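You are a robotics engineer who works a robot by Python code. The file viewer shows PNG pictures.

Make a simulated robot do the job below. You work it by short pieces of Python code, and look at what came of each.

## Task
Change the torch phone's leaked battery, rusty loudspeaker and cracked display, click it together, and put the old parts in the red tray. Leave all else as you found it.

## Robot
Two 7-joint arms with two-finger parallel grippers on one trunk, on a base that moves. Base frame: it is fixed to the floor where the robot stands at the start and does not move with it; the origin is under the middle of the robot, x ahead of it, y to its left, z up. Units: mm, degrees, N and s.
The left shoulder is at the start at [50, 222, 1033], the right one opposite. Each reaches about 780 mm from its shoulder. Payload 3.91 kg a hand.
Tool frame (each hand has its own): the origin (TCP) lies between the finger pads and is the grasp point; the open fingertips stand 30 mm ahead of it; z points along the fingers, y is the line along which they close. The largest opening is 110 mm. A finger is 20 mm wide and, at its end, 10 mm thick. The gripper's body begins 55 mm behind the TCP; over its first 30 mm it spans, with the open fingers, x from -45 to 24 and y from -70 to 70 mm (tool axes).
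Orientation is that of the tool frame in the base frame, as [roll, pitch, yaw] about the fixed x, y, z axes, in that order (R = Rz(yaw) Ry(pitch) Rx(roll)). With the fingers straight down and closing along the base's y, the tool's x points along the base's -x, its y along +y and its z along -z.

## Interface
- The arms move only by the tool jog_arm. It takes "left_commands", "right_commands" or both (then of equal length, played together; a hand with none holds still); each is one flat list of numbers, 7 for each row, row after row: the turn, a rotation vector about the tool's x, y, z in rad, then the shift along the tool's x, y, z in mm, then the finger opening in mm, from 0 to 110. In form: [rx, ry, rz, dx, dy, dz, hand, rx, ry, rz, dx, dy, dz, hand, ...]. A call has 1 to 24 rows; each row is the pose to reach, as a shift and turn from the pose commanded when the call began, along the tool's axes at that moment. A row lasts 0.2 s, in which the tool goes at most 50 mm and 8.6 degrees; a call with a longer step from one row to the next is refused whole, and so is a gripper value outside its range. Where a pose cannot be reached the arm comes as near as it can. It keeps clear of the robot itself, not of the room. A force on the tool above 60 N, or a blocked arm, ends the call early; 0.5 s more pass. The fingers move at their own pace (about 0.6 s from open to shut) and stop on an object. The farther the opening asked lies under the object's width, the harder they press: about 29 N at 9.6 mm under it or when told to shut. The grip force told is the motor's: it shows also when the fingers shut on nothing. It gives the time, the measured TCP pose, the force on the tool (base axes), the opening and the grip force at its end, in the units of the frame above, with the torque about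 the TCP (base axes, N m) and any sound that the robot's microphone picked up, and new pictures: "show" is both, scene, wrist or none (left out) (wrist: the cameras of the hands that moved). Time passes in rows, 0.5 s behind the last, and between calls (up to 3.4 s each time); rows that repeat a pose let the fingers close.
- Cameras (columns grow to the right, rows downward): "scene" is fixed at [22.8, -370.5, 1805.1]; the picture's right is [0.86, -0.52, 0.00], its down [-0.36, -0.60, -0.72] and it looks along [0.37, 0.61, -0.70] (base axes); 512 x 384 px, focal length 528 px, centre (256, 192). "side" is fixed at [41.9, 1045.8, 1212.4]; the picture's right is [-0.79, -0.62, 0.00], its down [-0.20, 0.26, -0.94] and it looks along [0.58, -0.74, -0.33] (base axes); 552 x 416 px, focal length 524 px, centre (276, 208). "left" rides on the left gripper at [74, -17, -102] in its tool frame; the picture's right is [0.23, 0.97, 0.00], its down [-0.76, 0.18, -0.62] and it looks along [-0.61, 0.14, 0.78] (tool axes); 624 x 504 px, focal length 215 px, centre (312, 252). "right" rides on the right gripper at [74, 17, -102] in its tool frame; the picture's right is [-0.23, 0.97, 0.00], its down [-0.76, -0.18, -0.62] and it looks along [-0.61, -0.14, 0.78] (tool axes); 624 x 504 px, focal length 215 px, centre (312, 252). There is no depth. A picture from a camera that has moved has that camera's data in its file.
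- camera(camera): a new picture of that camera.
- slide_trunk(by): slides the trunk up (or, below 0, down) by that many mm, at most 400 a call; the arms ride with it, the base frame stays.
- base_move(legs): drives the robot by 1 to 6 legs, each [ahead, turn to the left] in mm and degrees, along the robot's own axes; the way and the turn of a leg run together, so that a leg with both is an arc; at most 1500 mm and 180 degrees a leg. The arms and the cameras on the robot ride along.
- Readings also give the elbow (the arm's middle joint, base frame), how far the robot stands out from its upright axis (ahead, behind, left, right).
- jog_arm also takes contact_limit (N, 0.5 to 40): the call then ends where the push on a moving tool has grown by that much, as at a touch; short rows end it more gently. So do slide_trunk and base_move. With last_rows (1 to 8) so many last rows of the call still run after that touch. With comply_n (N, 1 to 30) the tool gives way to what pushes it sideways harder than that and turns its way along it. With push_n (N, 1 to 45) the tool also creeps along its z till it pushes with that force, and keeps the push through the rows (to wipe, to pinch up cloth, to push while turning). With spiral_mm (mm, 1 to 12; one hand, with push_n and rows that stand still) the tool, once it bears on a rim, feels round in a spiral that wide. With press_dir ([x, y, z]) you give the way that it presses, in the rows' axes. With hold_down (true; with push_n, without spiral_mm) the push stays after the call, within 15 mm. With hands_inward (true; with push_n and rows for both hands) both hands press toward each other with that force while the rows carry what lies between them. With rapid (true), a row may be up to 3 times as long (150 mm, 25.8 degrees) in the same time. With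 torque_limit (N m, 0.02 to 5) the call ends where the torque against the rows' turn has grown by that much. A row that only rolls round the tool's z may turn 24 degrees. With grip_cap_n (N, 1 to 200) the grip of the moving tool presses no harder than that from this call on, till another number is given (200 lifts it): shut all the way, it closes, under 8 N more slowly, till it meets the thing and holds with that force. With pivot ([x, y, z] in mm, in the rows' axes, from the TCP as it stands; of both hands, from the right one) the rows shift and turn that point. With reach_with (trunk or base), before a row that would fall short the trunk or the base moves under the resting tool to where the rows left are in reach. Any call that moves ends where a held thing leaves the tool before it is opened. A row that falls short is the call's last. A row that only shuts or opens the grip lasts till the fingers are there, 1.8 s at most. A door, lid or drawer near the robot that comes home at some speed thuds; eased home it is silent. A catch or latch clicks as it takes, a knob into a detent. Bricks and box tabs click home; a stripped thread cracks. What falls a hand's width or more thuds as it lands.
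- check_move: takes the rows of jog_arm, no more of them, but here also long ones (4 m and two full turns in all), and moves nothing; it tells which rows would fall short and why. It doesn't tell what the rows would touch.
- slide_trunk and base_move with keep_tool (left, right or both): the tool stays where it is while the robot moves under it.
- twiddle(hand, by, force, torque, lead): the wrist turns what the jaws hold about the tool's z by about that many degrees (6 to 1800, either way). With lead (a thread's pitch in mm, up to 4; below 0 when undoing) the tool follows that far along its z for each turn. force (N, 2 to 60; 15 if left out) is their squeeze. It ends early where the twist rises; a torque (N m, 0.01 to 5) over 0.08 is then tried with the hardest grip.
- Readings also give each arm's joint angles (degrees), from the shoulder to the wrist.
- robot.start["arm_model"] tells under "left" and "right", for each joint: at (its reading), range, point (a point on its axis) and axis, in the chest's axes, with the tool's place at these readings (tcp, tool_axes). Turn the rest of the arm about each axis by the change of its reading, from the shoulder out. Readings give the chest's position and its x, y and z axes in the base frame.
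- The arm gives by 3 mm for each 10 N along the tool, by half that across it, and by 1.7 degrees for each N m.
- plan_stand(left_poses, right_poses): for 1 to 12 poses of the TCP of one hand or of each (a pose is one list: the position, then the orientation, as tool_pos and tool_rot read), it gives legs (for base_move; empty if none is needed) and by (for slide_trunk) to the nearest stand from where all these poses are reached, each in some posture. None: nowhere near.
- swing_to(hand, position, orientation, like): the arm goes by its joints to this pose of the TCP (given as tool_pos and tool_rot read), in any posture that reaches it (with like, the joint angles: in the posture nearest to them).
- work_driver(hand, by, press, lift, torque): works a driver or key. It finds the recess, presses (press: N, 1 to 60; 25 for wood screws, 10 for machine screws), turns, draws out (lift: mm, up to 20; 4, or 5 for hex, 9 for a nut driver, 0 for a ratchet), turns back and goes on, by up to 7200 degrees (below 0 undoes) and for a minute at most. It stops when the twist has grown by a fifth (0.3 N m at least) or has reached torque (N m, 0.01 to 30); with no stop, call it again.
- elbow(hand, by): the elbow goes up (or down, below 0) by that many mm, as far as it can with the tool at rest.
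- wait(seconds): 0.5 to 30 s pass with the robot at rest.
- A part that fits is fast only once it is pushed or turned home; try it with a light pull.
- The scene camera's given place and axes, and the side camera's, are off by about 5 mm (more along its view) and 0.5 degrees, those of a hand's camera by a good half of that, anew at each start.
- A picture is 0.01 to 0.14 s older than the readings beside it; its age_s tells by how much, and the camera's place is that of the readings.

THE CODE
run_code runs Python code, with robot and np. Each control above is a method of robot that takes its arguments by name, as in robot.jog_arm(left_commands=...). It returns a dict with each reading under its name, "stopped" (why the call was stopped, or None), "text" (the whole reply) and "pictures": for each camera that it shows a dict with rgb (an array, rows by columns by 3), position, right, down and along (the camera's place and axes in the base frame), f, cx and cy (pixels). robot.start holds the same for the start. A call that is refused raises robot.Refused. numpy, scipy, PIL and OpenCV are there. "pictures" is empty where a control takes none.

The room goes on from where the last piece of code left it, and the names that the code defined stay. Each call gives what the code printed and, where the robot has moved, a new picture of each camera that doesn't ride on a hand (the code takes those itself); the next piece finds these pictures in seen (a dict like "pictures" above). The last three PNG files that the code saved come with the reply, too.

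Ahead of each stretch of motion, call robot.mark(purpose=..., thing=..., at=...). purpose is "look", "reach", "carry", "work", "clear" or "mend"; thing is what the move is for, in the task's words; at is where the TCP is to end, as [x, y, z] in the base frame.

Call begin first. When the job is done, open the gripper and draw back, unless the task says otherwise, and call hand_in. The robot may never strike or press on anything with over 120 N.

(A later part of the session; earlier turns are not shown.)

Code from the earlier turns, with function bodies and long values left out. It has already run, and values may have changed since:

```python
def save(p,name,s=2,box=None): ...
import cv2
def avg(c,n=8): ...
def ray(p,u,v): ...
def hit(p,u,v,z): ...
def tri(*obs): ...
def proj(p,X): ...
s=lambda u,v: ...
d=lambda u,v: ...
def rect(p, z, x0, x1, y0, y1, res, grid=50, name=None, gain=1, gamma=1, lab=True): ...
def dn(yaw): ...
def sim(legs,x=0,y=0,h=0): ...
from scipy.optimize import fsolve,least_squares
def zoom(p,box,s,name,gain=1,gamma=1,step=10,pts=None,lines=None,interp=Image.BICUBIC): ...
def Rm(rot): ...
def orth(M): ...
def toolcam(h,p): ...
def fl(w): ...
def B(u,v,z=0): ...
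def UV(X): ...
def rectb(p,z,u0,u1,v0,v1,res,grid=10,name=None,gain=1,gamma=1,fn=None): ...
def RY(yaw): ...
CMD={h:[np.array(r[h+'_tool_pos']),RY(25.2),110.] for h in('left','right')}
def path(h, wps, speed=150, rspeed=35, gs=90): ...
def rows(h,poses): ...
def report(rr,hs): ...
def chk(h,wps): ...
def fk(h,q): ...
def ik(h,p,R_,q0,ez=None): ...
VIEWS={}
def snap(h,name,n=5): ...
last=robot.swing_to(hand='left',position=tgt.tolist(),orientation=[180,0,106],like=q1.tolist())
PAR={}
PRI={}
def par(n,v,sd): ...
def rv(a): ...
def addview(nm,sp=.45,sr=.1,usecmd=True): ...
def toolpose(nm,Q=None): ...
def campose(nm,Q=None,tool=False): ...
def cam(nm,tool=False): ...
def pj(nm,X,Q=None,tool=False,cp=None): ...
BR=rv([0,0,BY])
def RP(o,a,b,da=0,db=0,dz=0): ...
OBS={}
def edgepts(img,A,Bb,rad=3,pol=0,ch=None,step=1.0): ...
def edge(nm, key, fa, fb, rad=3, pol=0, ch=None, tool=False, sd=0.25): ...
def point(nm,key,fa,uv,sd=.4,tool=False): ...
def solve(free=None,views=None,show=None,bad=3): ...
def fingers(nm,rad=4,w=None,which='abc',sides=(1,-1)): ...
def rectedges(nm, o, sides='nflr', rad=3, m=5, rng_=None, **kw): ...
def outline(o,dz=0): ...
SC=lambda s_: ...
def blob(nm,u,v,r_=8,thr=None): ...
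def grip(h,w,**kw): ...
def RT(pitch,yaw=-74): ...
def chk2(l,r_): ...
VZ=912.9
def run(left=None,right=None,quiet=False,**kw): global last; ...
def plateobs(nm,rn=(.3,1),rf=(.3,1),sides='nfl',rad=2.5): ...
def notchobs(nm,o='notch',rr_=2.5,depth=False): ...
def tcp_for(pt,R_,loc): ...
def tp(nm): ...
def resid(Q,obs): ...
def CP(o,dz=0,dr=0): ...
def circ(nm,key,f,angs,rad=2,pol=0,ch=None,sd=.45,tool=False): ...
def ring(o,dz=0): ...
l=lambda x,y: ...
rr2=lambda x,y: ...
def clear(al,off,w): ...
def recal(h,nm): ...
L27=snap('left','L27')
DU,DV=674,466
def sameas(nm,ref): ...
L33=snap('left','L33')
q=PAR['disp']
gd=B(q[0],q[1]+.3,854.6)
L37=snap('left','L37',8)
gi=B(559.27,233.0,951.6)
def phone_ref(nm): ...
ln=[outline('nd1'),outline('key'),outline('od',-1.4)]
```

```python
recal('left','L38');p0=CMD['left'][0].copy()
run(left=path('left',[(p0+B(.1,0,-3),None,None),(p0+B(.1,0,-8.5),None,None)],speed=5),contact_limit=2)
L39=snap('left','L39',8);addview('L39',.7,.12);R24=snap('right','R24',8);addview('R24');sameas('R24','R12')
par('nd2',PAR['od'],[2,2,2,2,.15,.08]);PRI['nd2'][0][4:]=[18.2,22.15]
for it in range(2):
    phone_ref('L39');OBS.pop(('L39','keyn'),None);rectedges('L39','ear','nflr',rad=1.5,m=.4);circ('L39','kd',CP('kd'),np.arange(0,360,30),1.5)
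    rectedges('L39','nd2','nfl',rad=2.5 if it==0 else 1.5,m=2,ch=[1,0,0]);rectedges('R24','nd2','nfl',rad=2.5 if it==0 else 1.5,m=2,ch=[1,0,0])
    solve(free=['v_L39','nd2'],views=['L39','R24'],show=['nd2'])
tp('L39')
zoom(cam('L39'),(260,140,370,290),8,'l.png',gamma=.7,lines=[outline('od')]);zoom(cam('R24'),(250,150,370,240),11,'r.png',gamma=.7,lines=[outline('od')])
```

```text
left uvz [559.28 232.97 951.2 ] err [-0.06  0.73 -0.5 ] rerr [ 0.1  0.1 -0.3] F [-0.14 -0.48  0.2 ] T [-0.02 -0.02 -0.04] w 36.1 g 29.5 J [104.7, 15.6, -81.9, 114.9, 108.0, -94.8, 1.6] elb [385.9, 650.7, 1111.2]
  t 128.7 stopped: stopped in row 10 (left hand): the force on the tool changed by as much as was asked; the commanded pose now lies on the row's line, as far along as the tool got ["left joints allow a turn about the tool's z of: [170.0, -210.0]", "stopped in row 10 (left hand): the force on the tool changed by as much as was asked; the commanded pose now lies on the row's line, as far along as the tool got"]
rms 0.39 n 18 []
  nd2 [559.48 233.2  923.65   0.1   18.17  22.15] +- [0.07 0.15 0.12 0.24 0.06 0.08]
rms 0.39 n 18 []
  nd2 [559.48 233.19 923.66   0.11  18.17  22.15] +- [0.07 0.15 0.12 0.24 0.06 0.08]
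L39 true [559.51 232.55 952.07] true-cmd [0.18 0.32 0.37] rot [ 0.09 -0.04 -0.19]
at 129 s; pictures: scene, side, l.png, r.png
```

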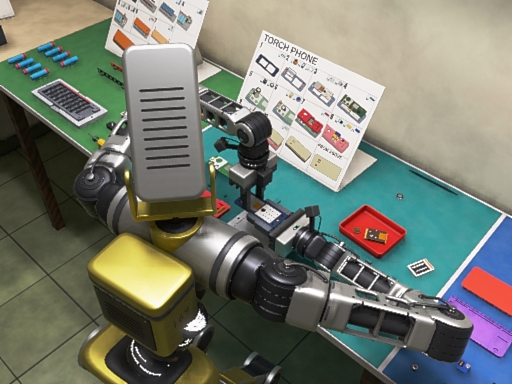

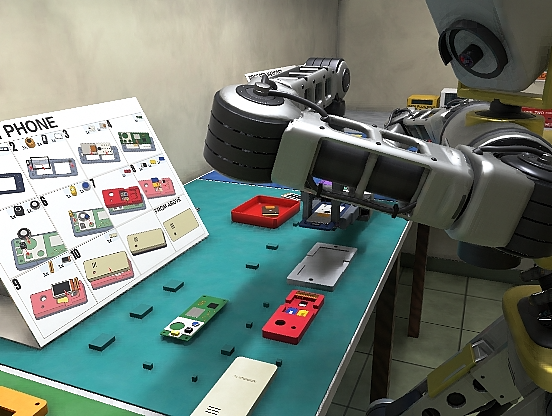

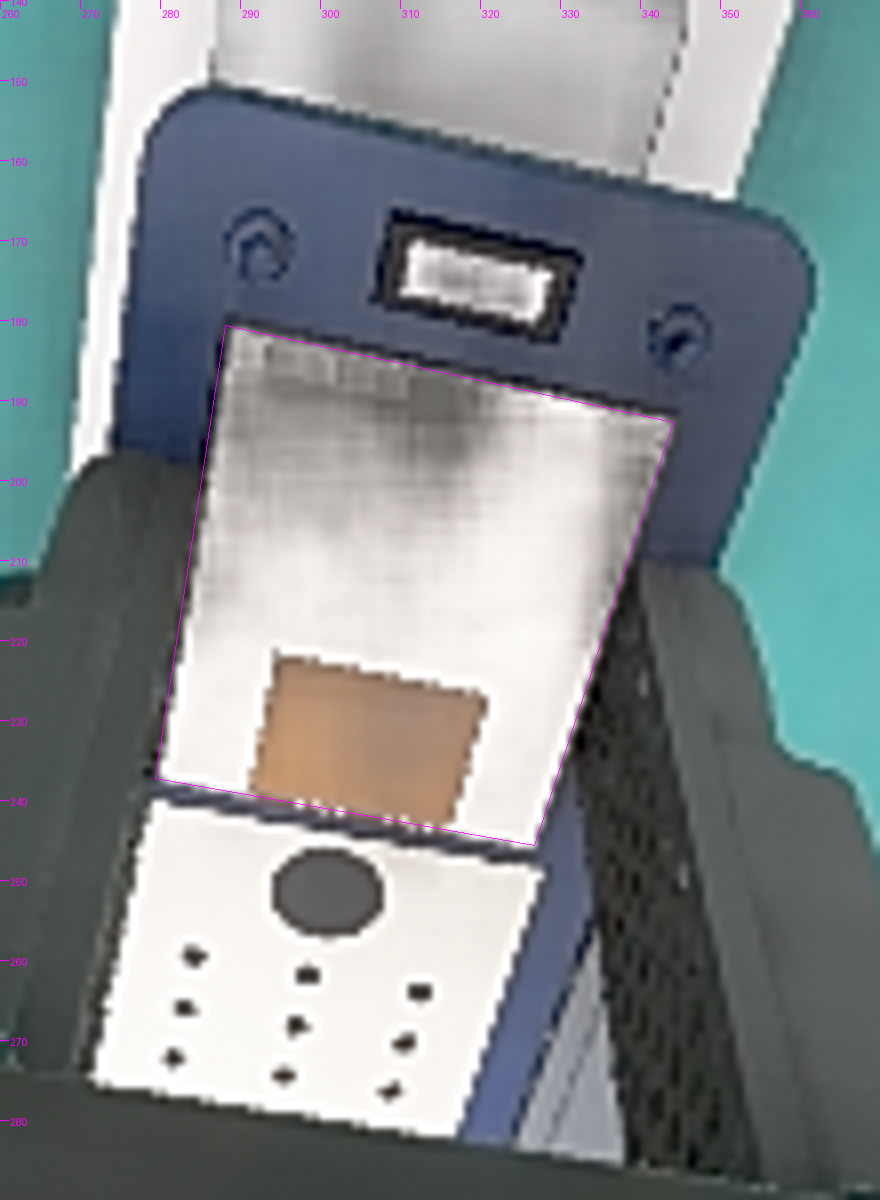

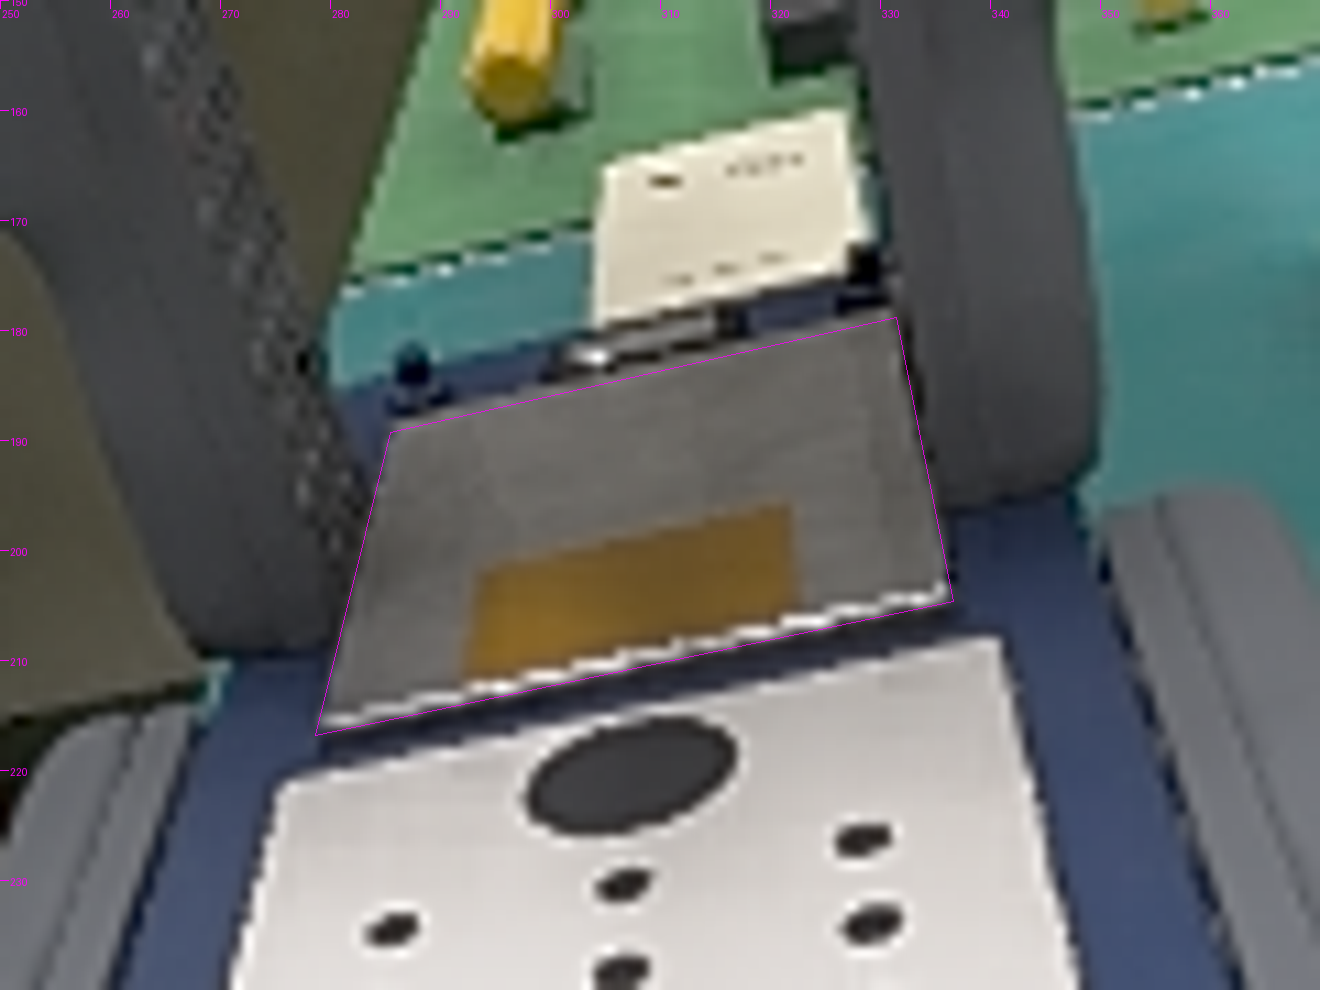

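```python
p0=CMD['left'][0]-[0,0,.4]
run(left=[(p0,CMD['left'][1],26),(p0,CMD['left'][1],42),(p0,CMD['left'][1],42)],quiet=True)
robot.mark(purpose='clear',thing='new display',at=(p0+[0,0,14]).tolist())
run(left=path('left',[(p0+[0,0,14],None,42)],speed=25))
L40=snap('left','L40',8);addview('L40',.7,.12);R25=snap('right','R25',8);addview('R25');sameas('R25','R12')
par('nd3',PAR['od'],[2,2,2,2,.15,.08]);PRI['nd3'][0][4:]=[18.2,22.15]
for it in range(2):
    phone_ref('L40');rectedges('L40','ear','nflr',rad=1.5,m=.4);circ('L40','kd',CP('kd'),np.arange(0,360,30),1.5)
    rectedges('R25','key','nflr',rad=1.5,m=2);circ('R25','kd',CP('kd'),np.arange(0,360,30),1.5)
    rectedges('L40','nd3','nflr',rad=2.5 if it==0 else 1.5,m=2,ch=[1,0,0]);rectedges('R25','nd3','nfl',rad=2.5 if it==0 else 1.5,m=2,ch=[1,0,0])
    solve(free=['v_L40','v_R25','nd3'],views=['L40','R25'],show=['nd3','v_R25'] if it else [])
print(PAR['od'],PAR['v_R12'])
zoom(cam('L40'),(260,140,370,290),8,'l.png',gamma=.7,lines=[outline('od')]);zoom(cam('R25'),(250,160,370,290),10,'r.png',gamma=.7,lines=[outline('od'),outline('key')])
```

```text
left uvz [560.67 231.63 964.8 ] err [ 1.33 -0.6  -0.5 ] rerr [ 0.1  0.1 -0.3] F [ 0.49 -0.45  1.  ] T [-0.02 -0.02 -0.01] w 42.1 g 0.0 J [105.9, 15.5, -80.5, 113.9, 109.8, -96.1, 1.3] elb [383.6, 649.3, 1117.0]
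  t 130.6 stopped: None ["left joints allow a turn about the tool's z of: [170.0, -210.0]"]
rms 0.52 n 24 []
rms 0.6 n 25 [(('L40', 'kd'), [0.1, 0.2, 0.0, -1.4, 0.2, 0.2, 0.4, 0.2, -0.0, 0.0, -0.0, -0.0])]
  v_R25 [ 0.27 -0.08  0.16  0.01  0.01 -0.02] +- [0.06 0.08 0.06 0.03 0.03 0.03]
  nd3 [559.46 233.08 923.22  -0.02  18.25  22.17] +- [0.08 0.13 0.13 0.25 0.07 0.07]
[559.27 232.85 922.93   0.08  18.51  22.12] [ 0.27 -0.09  0.16  0.    0.01 -0.02]
at 131 s; pictures: scene, side, l.png, r.png
```

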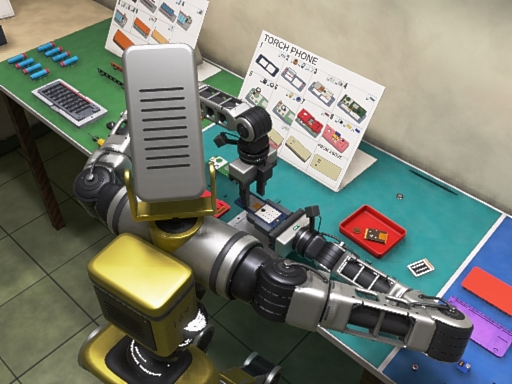

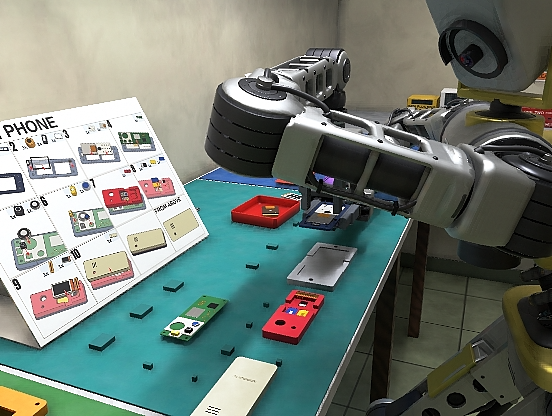

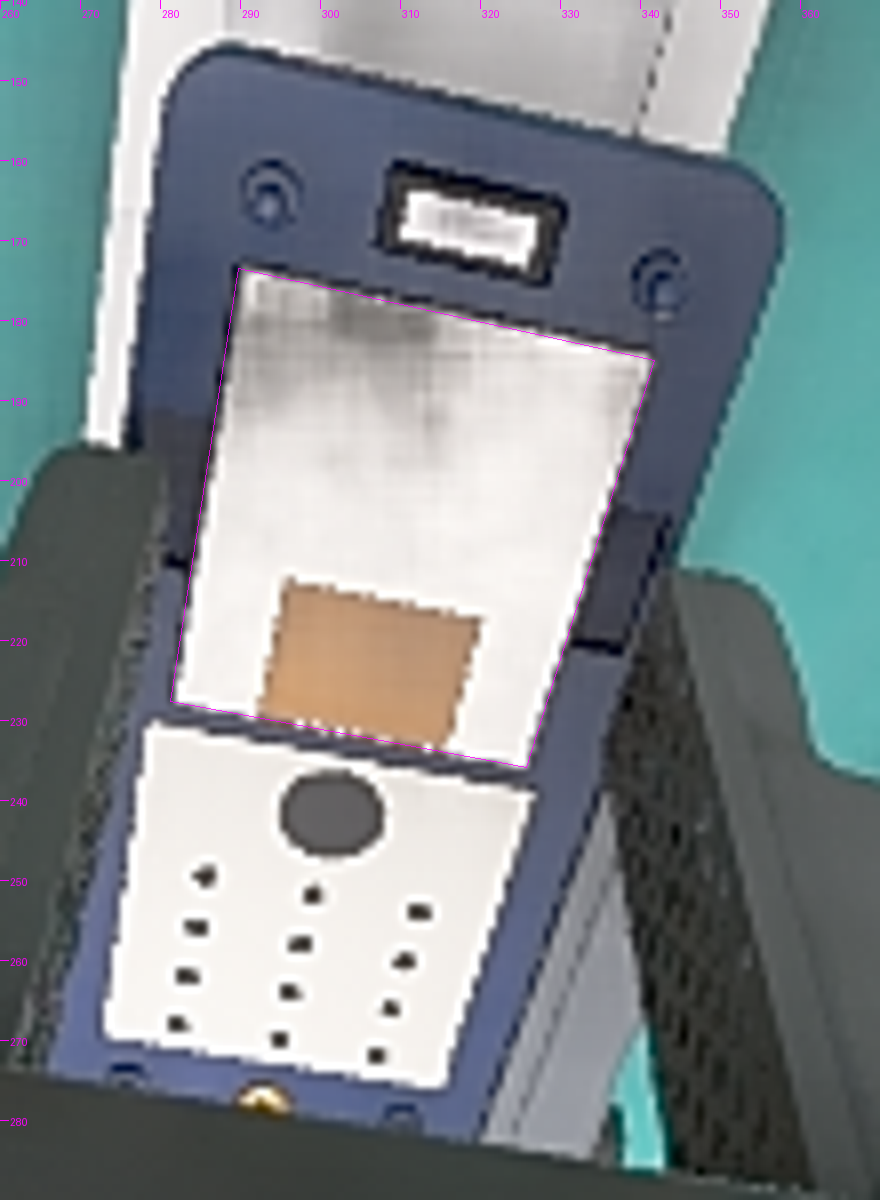

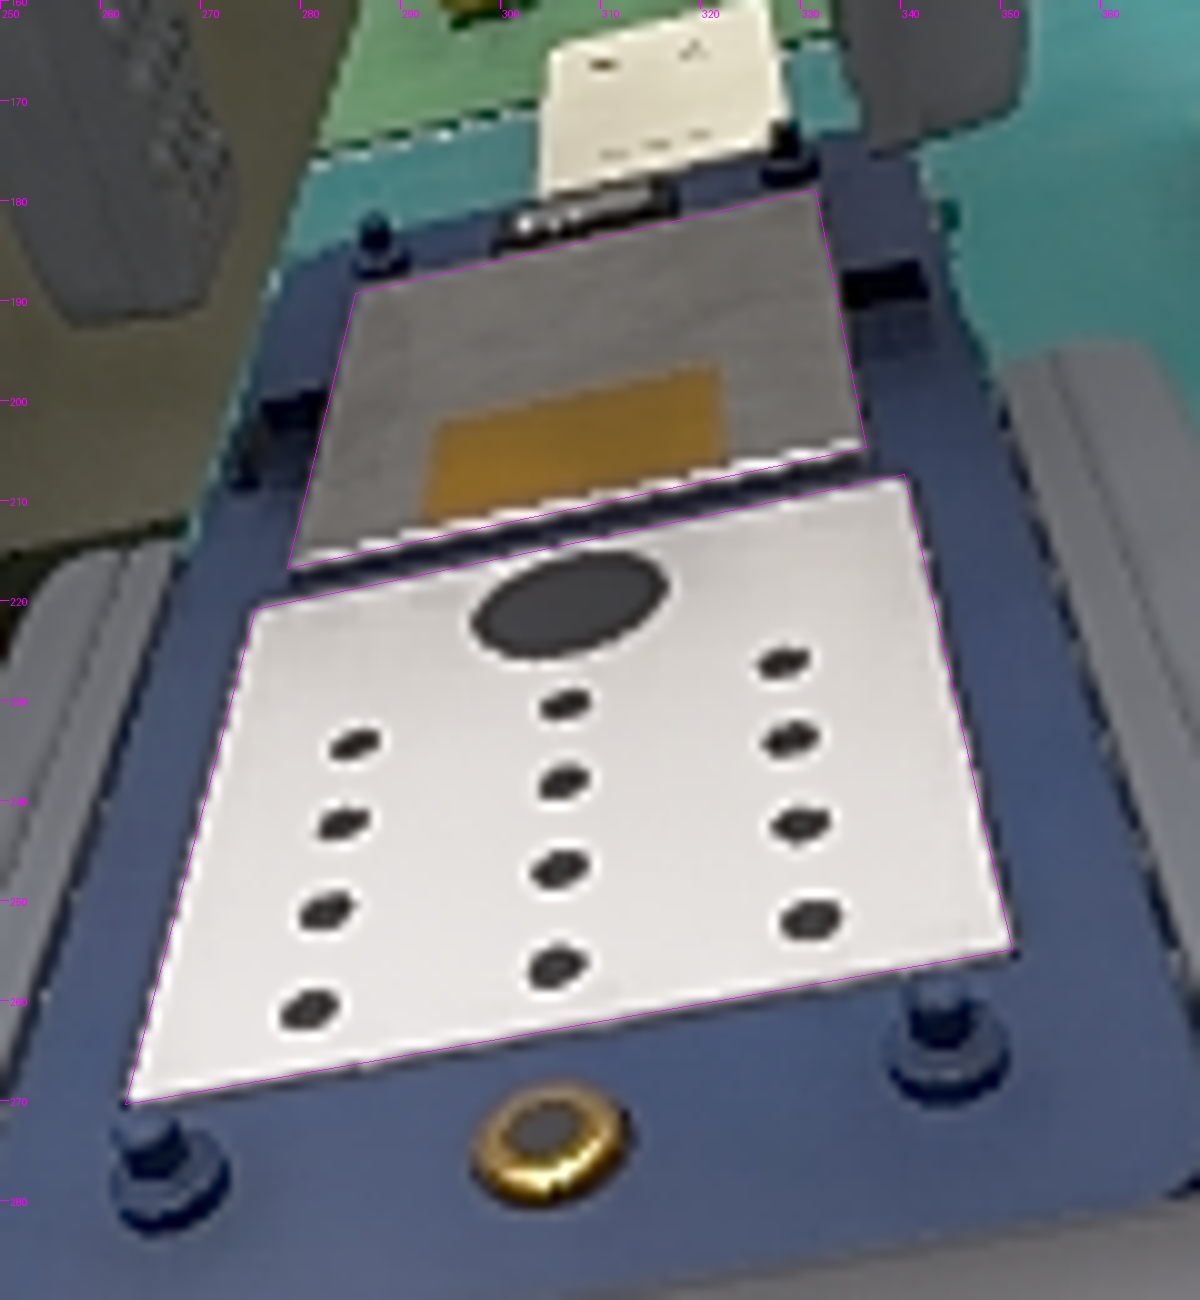

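```python
recal('left','L40')
pp=B(559.3,233,953)
robot.mark(purpose='work',thing='new display',at=pp.tolist())
run(left=path('left',[(pp+[0,0,4],None,14)],speed=20,gs=45),quiet=True)
run(left=path('left',[(pp-[0,0,6],None,14)],speed=6),contact_limit=5)
R26=snap('right','R26',8)
zoom(VIEWS['L21'],(280,185,340,235),12,'a.png',gamma=.6);zoom(VIEWS['L22'],(280,185,340,235),12,'b.png',gamma=.6)
```

```text
left uvz [559.75 233.87 951.  ] err [ 0.45  0.87 -0.5 ] rerr [ 0.1  0.1 -0.3] F [-0.33  0.3   0.5 ] T [-0.01 -0.03 -0.01] w 13.9 g 0.2 J [104.4, 15.6, -81.7, 115.0, 107.9, -95.0, 1.7] elb [385.4, 648.2, 1113.3]
  t 134.1 stopped: stopped in row 9 (left hand): the force on the tool changed by as much as was asked; the commanded pose now lies on the row's line, as far along as the tool got ["left joints allow a turn about the tool's z of: [170.0, -210.0]", "stopped in row 9 (left hand): the force on the tool changed by as much as was asked; the commanded pose now lies on the row's line, as far along as the tool got"]
at 134 s; pictures: scene, side, a.png, b.png
```

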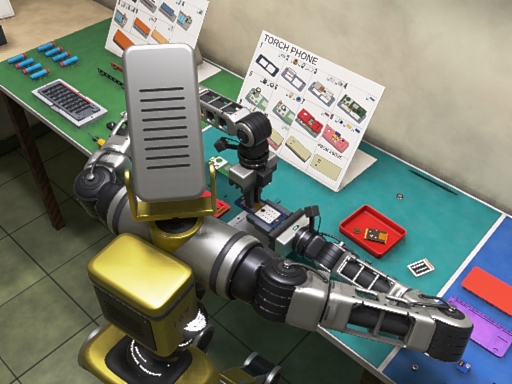

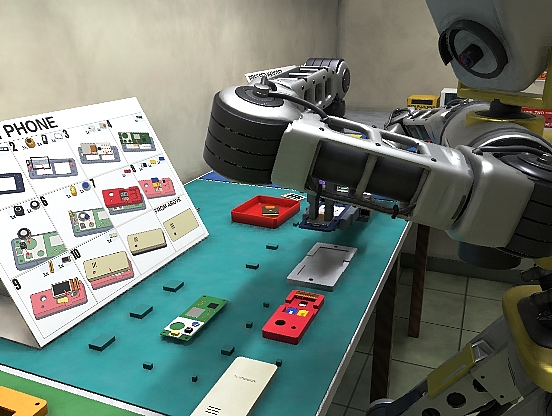

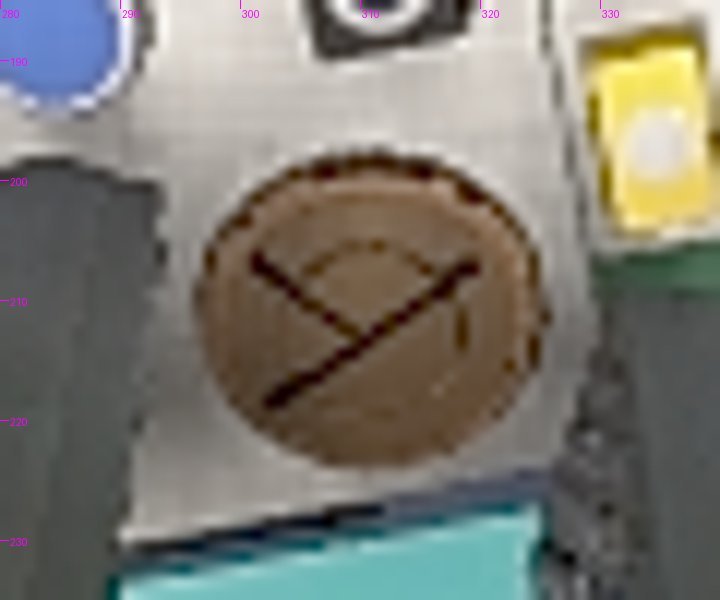

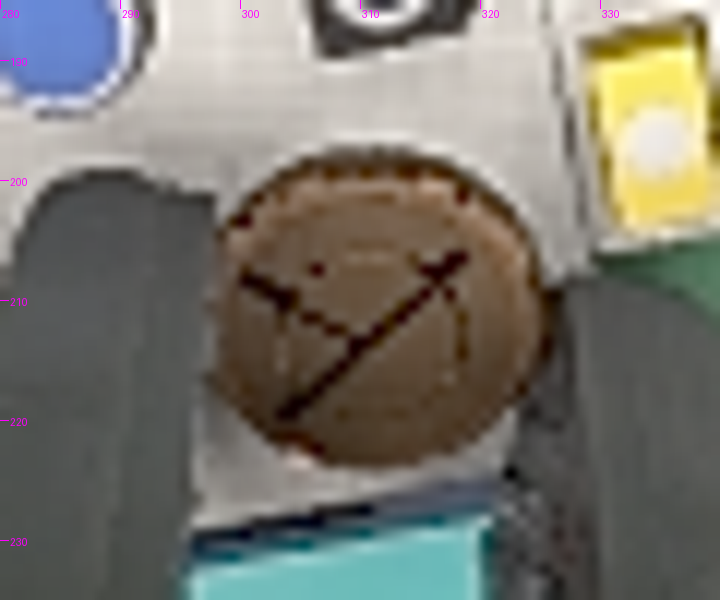

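```python
report(last,['right'])
def shift(a,b,box):
    A=VIEWS[a]['rgb'][box[1]:box[3],box[0]:box[2]].mean(-1).astype(np.float32);Bb=VIEWS[b]['rgb'][box[1]:box[3],box[0]:box[2]].mean(-1).astype(np.float32)
    W=np.eye(2,3,dtype=np.float32);cc,W=cv2.findTransformECC(A,Bb,W,cv2.MOTION_TRANSLATION,(3,100,1e-6),None,1);return W[:,2].round(2),round(cc,3)
for a,b in[('R19','R25'),('R25','R26')]:
    print(a,b,'keys',shift(a,b,(270,225,345,268)),'mic',shift(a,b,(292,266,318,286)),'bench',shift(a,b,(375,180,470,300)),'room',shift(a,b,(170,140,250,200)))
zoom(R26,(230,120,470,310),6,'r.png',gamma=.7)
```

```text
right uvz [560.02 188.75 910.  ] err [ 0.72 -1.25 -2.9 ] rerr [-0.38 -0.13  0.1 ] F [ 0.71 -0.41 -1.1 ] T [-0.02 -0.    0.03] w 53.6 g 29.1 J [68.6, 69.3, -99.9, 139.3, 32.8, 14.4, -152.0] elb [565.4, -124.9, 988.8]
  t 134.1 stopped: stopped in row 9 (left hand): the force on the tool changed by as much as was asked; the commanded pose now lies on the row's line, as far along as the tool got ["left joints allow a turn about the tool's z of: [170.0, -210.0]", "stopped in row 9 (left hand): the force on the tool changed by as much as was asked; the commanded pose now lies on the row's line, as far along as the tool got"]
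R19 R25 keys (array([-0.13,  0.05], dtype=float32), 0.984) mic (array([-0.18,  0.02], dtype=float32), 0.974) bench (array([-0.31, -0.3 ], dtype=float32), 0.742) room (array([-0.28, -0.17], dtype=float32), 0.92)
R25 R26 keys (array([0.01, 0.02], dtype=float32), 0.997) mic (array([0.02, 0.  ], dtype=float32), 0.999) bench (array([ 0.05, -1.08], dtype=float32), 0.886) room (array([-0.72, -1.79], dtype=float32), 0.947)
at 134 s; pictures: r.png
```

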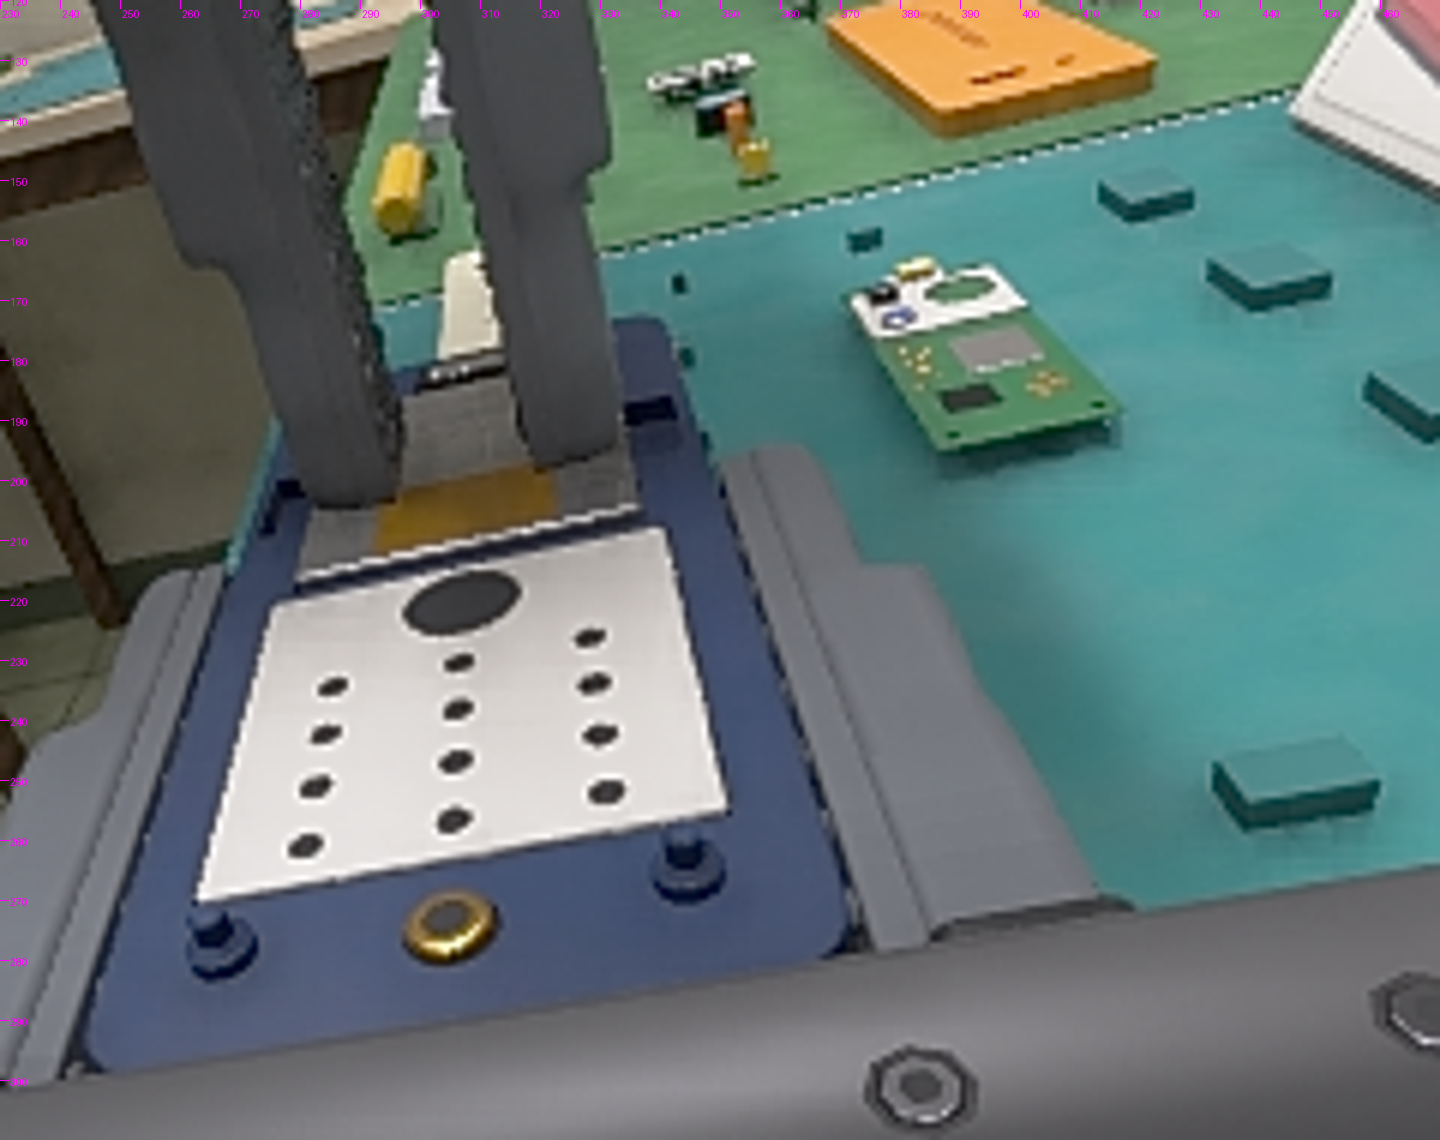

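```python
def relpose(ref,new,boxes,z=825):
    # pose change of a hand camera from patches on the bench and far room
    p=cam(ref);O=[]
    for b,zz in boxes:
        s_,cc=shift(ref,new,b);c=np.array([(b[0]+b[2])/2,(b[1]+b[3])/2]);X=hit(p,*c,zz) if zz else ray(p,*c)[0]+1500*ray(p,*c)[1]
        if cc>.85:O.append((X,c+s_))
    a,R_=toolpose(ref);t,M=campose(ref,None,True)
    def f(x):
        Rn=rv(BR@x[3:])@R_;cp=(a+BR@x[:3]+Rn@t,Rn@M);return np.concatenate([(pj(ref,X,cp=cp)-uv)/.15 for X,uv in O]+[x[:3]/[.7,.7,3],x[3:]/.5])
    s_=least_squares(f,np.zeros(6));return s_.x,len(O),np.abs(s_.fun).max().round(1)
BX=[((425,235,465,265),826),((370,160,420,200),830),((405,143,460,175),827),((365,115,430,145),828),((170,135,240,200),0),((200,195,250,250),0),((455,175,500,200),827)]
dx,n_,e_=relpose('R19','R26',BX);print(dx,n_,e_)
VISE=(B(559.3,190,VZ),RT(90))
CMD['right'][0]=VISE[0]+BR@dx[:3];CMD['right'][1]=rv(BR@dx[3:])@VISE[1]
robot.mark(purpose='reach',thing='main board',at=B(DU,DV-10,858.5).tolist())
BG=DV-12
wl=[(CMD['left'][0]+[0,0,20],None,20),(B(620,335,972),None,40),(B(DU-4,BG-8,905),None,51),(B(DU,BG,885),None,51),(B(DU,BG,870),None,51)]
pl=path('left',wl,speed=130);cur=(CMD['right'][0],CMD['right'][1],42)
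run(left=pl,right=[cur]*2+path('right',[(VISE[0],VISE[1],42)],speed=3))
L41=snap('left','L41',8);addview('L41',.7,.12);R27=snap('right','R27',8);addview('R27');sameas('R27','R12')
BX2=[b for i,b in enumerate(BX) if i not in(1,2,3)]
print(relpose('R19','R27',BX2))
zoom(L41,(240,110,390,290),8,'l.png')
```

```text
Traceback (most recent call last):
  File "code63", line 13, in <module>
    dx,n_,e_=relpose('R19','R26',BX);print(dx,n_,e_)
             ~~~~~~~^^^^^^^^^^^^^^^^
  File "code63", line 6, in relpose
    s_,cc=shift(ref,new,b);c=np.array([(b[0]+b[2])/2,(b[1]+b[3])/2]);X=hit(p,*c,zz) if zz else ray(p,*c)[0]+1500*ray(p,*c)[1]
          ~~~~~^^^^^^^^^^^
  File "code62", line 5, in shift
    W=np.eye(2,3,dtype=np.float32);cc,W=cv2.findTransformECC(A,Bb,W,cv2.MOTION_TRANSLATION,(3,100,1e-6),None,1);return W[:,2].round(2),round(cc,3)
                                        ~~~~~~~~~~~~~~~~~~~~^^^^^^^^^^^^^^^^^^^^^^^^^^^^^^^^^^^^^^^^^^^^^^^^^^^
cv2.error: OpenCV(4.12.0) /io/opencv/modules/video/src/ecc.cpp:589: error: (-7:Iterations do not converge) The algorithm stopped before its convergence. The correlation is going to be minimized. Images may be uncorrelated or non-overlapped in function 'findTransformECC'
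at 134 s; pictures: none, as the robot has not moved
```

```python
_shift=shift
def shift(a,b,box):
    try:return _shift(a,b,box)
    except Exception: return np.zeros(2),0
dx,n_,e_=relpose('R25','R26',BX);print(dx,n_,e_)
dx0,n0,e0=relpose('R16','R25',[b for i,b in enumerate(BX) if i!=1]);print(dx0,n0,e0)
```

```text
[-0.18  0.16 -0.96 -0.41  0.03  0.01] 7 1.3
[ 0.49 -0.01 -0.93  0.    0.01 -0.01] 6 0.9
at 134 s; pictures: none, as the robot has not moved
```

```python
dx=dx+dx0
VISE=(B(559.3,190,VZ),RT(90))
CMD['right'][0]=VISE[0]+BR@dx[:3];CMD['right'][1]=rv(BR@dx[3:])@VISE[1]
BG=DV-12
robot.mark(purpose='reach',thing='main board',at=B(DU,BG,858.5).tolist())
wl=[(CMD['left'][0]+[0,0,20],None,20),(B(620,335,972),None,40),(B(DU-4,BG-8,905),None,51),(B(DU,BG,885),None,51),(B(DU,BG,870),None,51)]
pl=path('left',wl,speed=130);cur=(CMD['right'][0],CMD['right'][1],42)
run(left=pl,right=[cur]*2+path('right',[(VISE[0],VISE[1],42)],speed=3))
L41=snap('left','L41',8);addview('L41',.7,.12);R27=snap('right','R27',8);addview('R27');sameas('R27','R12')
BX2=[b for i,b in enumerate(BX) if i not in(1,2,3)]
print(relpose('R16','R27',BX2))
# board on the rests
par('car2',[DU,DV+7,829+3.1,0,20.9,17.41],[3,3,2,2,.03,.03])
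for it in range(2):
    rectedges('L41','car2','nflr',rad=3 if it==0 else 1.5,m=1.5,rng_={'l':(.45,1)},ch=[1,0,0]);edge('L41','carl2',RP('car2',-.9,1),RP('car2',-.45,1),3 if it==0 else 1.5,ch=[1,0,0])
    solve(free=['car2'],views=['L41'])
a,R_=tp('L41')
zoom(cam('L41'),(240,110,390,290),8,'l.png',lines=[outline('car2')])
```

```text
left uvz [673.79 453.44 868.9 ] err [-0.21 -0.56 -1.1 ] rerr [-0.   0.   0.1] F [0.76 0.1  0.2 ] T [-0.01 -0.01  0.01] w 51.3 g 0.1 J [90.5, 47.1, -86.0, 103.2, 91.4, -94.2, -43.0] elb [263.3, 752.7, 1037.8]
right uvz [558.91 189.59 913.1 ] err [-0.39 -0.41  0.2 ] rerr [ 0.07 -0.19  0.3 ] F [-0.62 -1.07 -1.1 ] T [-0.01  0.01 -0.03] w 53.6 g 28.8 J [68.3, 69.5, -99.4, 139.5, 33.0, 14.7, -152.0] elb [562.8, -125.2, 986.0]
  t 137.3 stopped: None ["left joints allow a turn about the tool's z of: [120.0, -210.0]", "right joints allow a turn about the tool's z of: [360.0, -120.0]"]
(array([ 0.2 , -0.09, -0.55,  0.12, -0.09,  0.03]), 4, np.float64(0.3))
rms 0.29 n 5 []
  car2 [674.41 472.77 832.57  -0.45  20.9   17.41] +- [0.1  0.16 0.45 0.23 0.03 0.03]
rms 0.25 n 5 []
  car2 [674.41 472.79 832.59  -0.44  20.9   17.41] +- [0.1  0.16 0.45 0.23 0.03 0.03]
L41 true [673.95 453.62 869.53] true-cmd [-0.05 -0.38 -0.47] rot [0.01 0.03 0.07]
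at 137 s; pictures: scene, side, l.png
```

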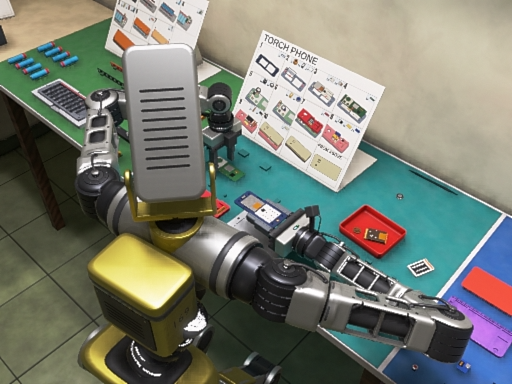

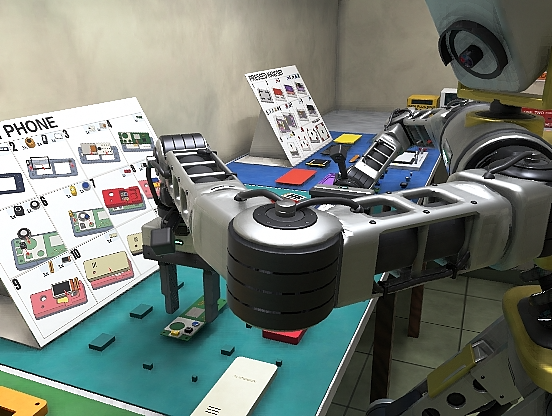

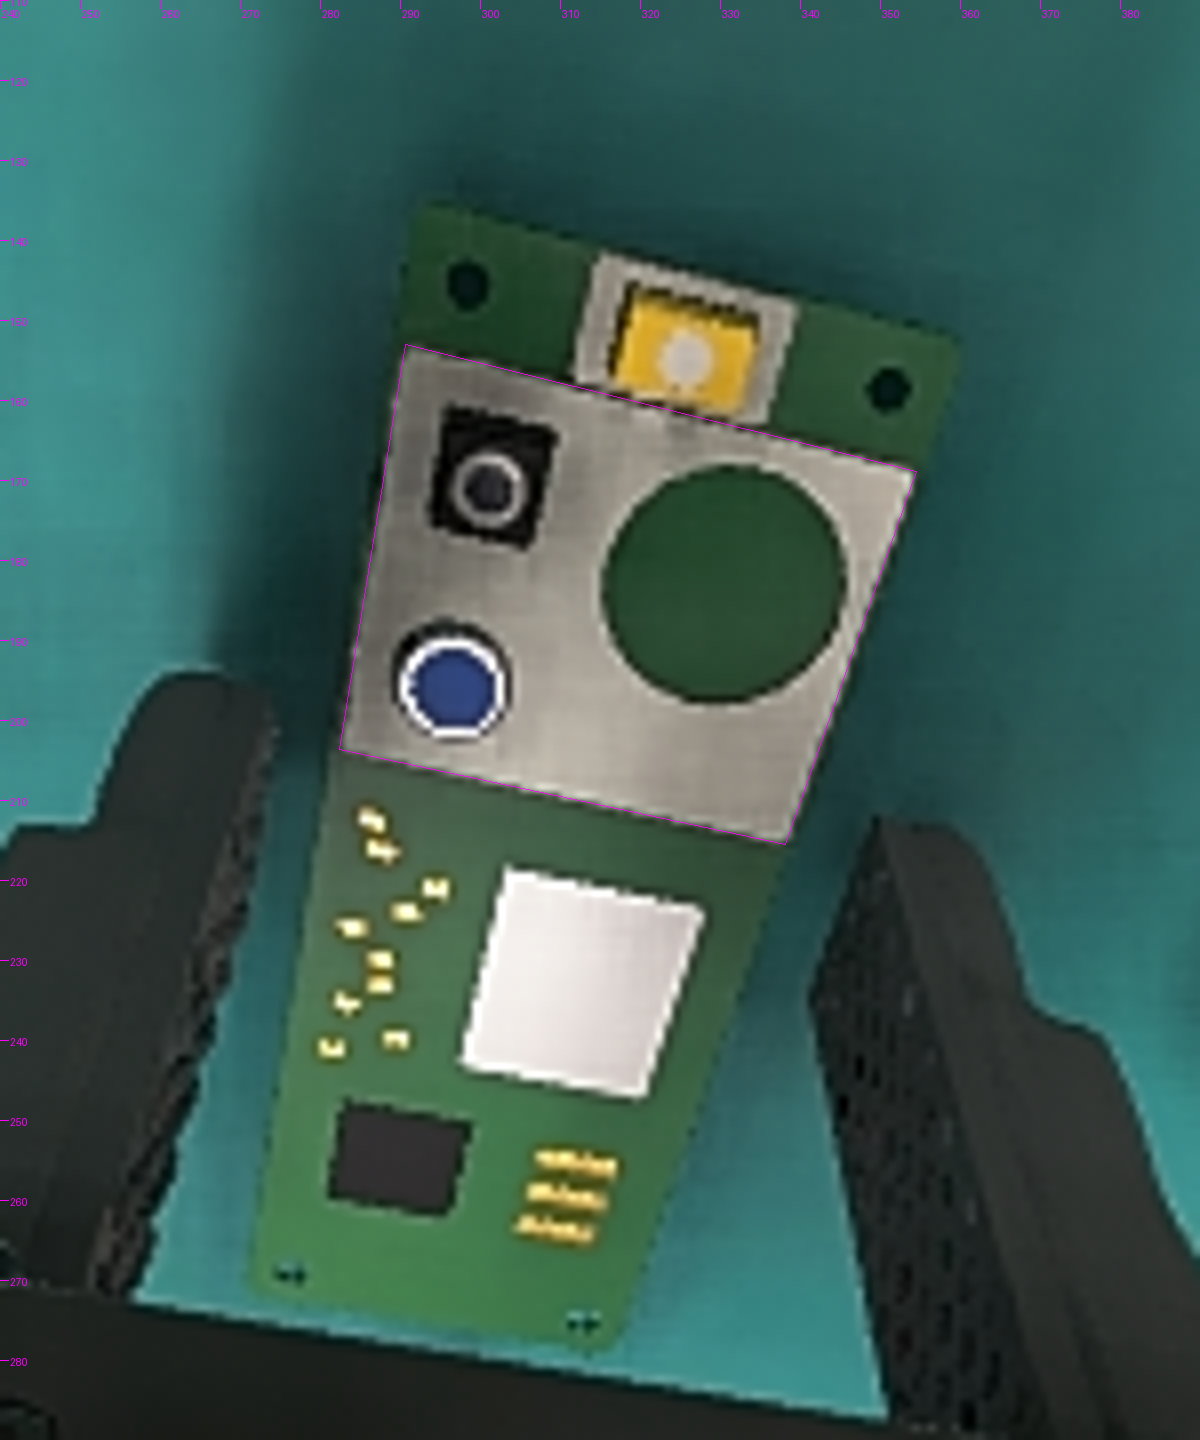

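```python
recal('left','L41');q=PAR['car2']
gb2=B(q[0]-.05,q[1]-6.6,q[2]+26.3);Rg=RY(-74+q[3]-.07)
run(left=path('left',[(gb2+[0,0,4],Rg,None),(gb2,Rg,None)],speed=22),contact_limit=2.5)
grip('left',33)
L42=snap('left','L42',8);addview('L42',.7,.12)
zoom(L42,(250,140,380,290),8,'l.png',gamma=.8);zoom(L27,(250,140,380,290),8,'l2.png',gamma=.8)
print(shift('L27','L42',(285,175,345,232)))
```

```text
left uvz [674.43 467.3  858.2 ] err [ 0.08  1.12 -0.69] rerr [0.   0.1  0.01] F [-0.11 -0.38  0.2 ] T [ 0.01  0.02 -0.01] w 51.3 g 0.0 J [89.8, 48.8, -87.5, 102.7, 90.4, -92.3, -45.8] elb [257.5, 754.1, 1034.7]
  t 138.8 stopped: None ["left joints allow a turn about the tool's z of: [120.0, -210.0]"]
left uvz [674.09 465.74 858.8 ] err [-0.27 -0.45 -0.09] rerr [0.   0.1  0.01] F [0.33 0.43 0.3 ] T [ 0.03 -0.02  0.01] w 42.9 g 28.3 J [89.7, 48.7, -87.5, 102.7, 90.4, -92.4, -45.7] elb [259.4, 755.7, 1038.1]
  t 139.5 stopped: None ["left joints allow a turn about the tool's z of: [120.0, -210.0]"]
(array([-0.34,  1.32], dtype=float32), 0.827)
at 140 s; pictures: scene, side, l.png, l2.png
```

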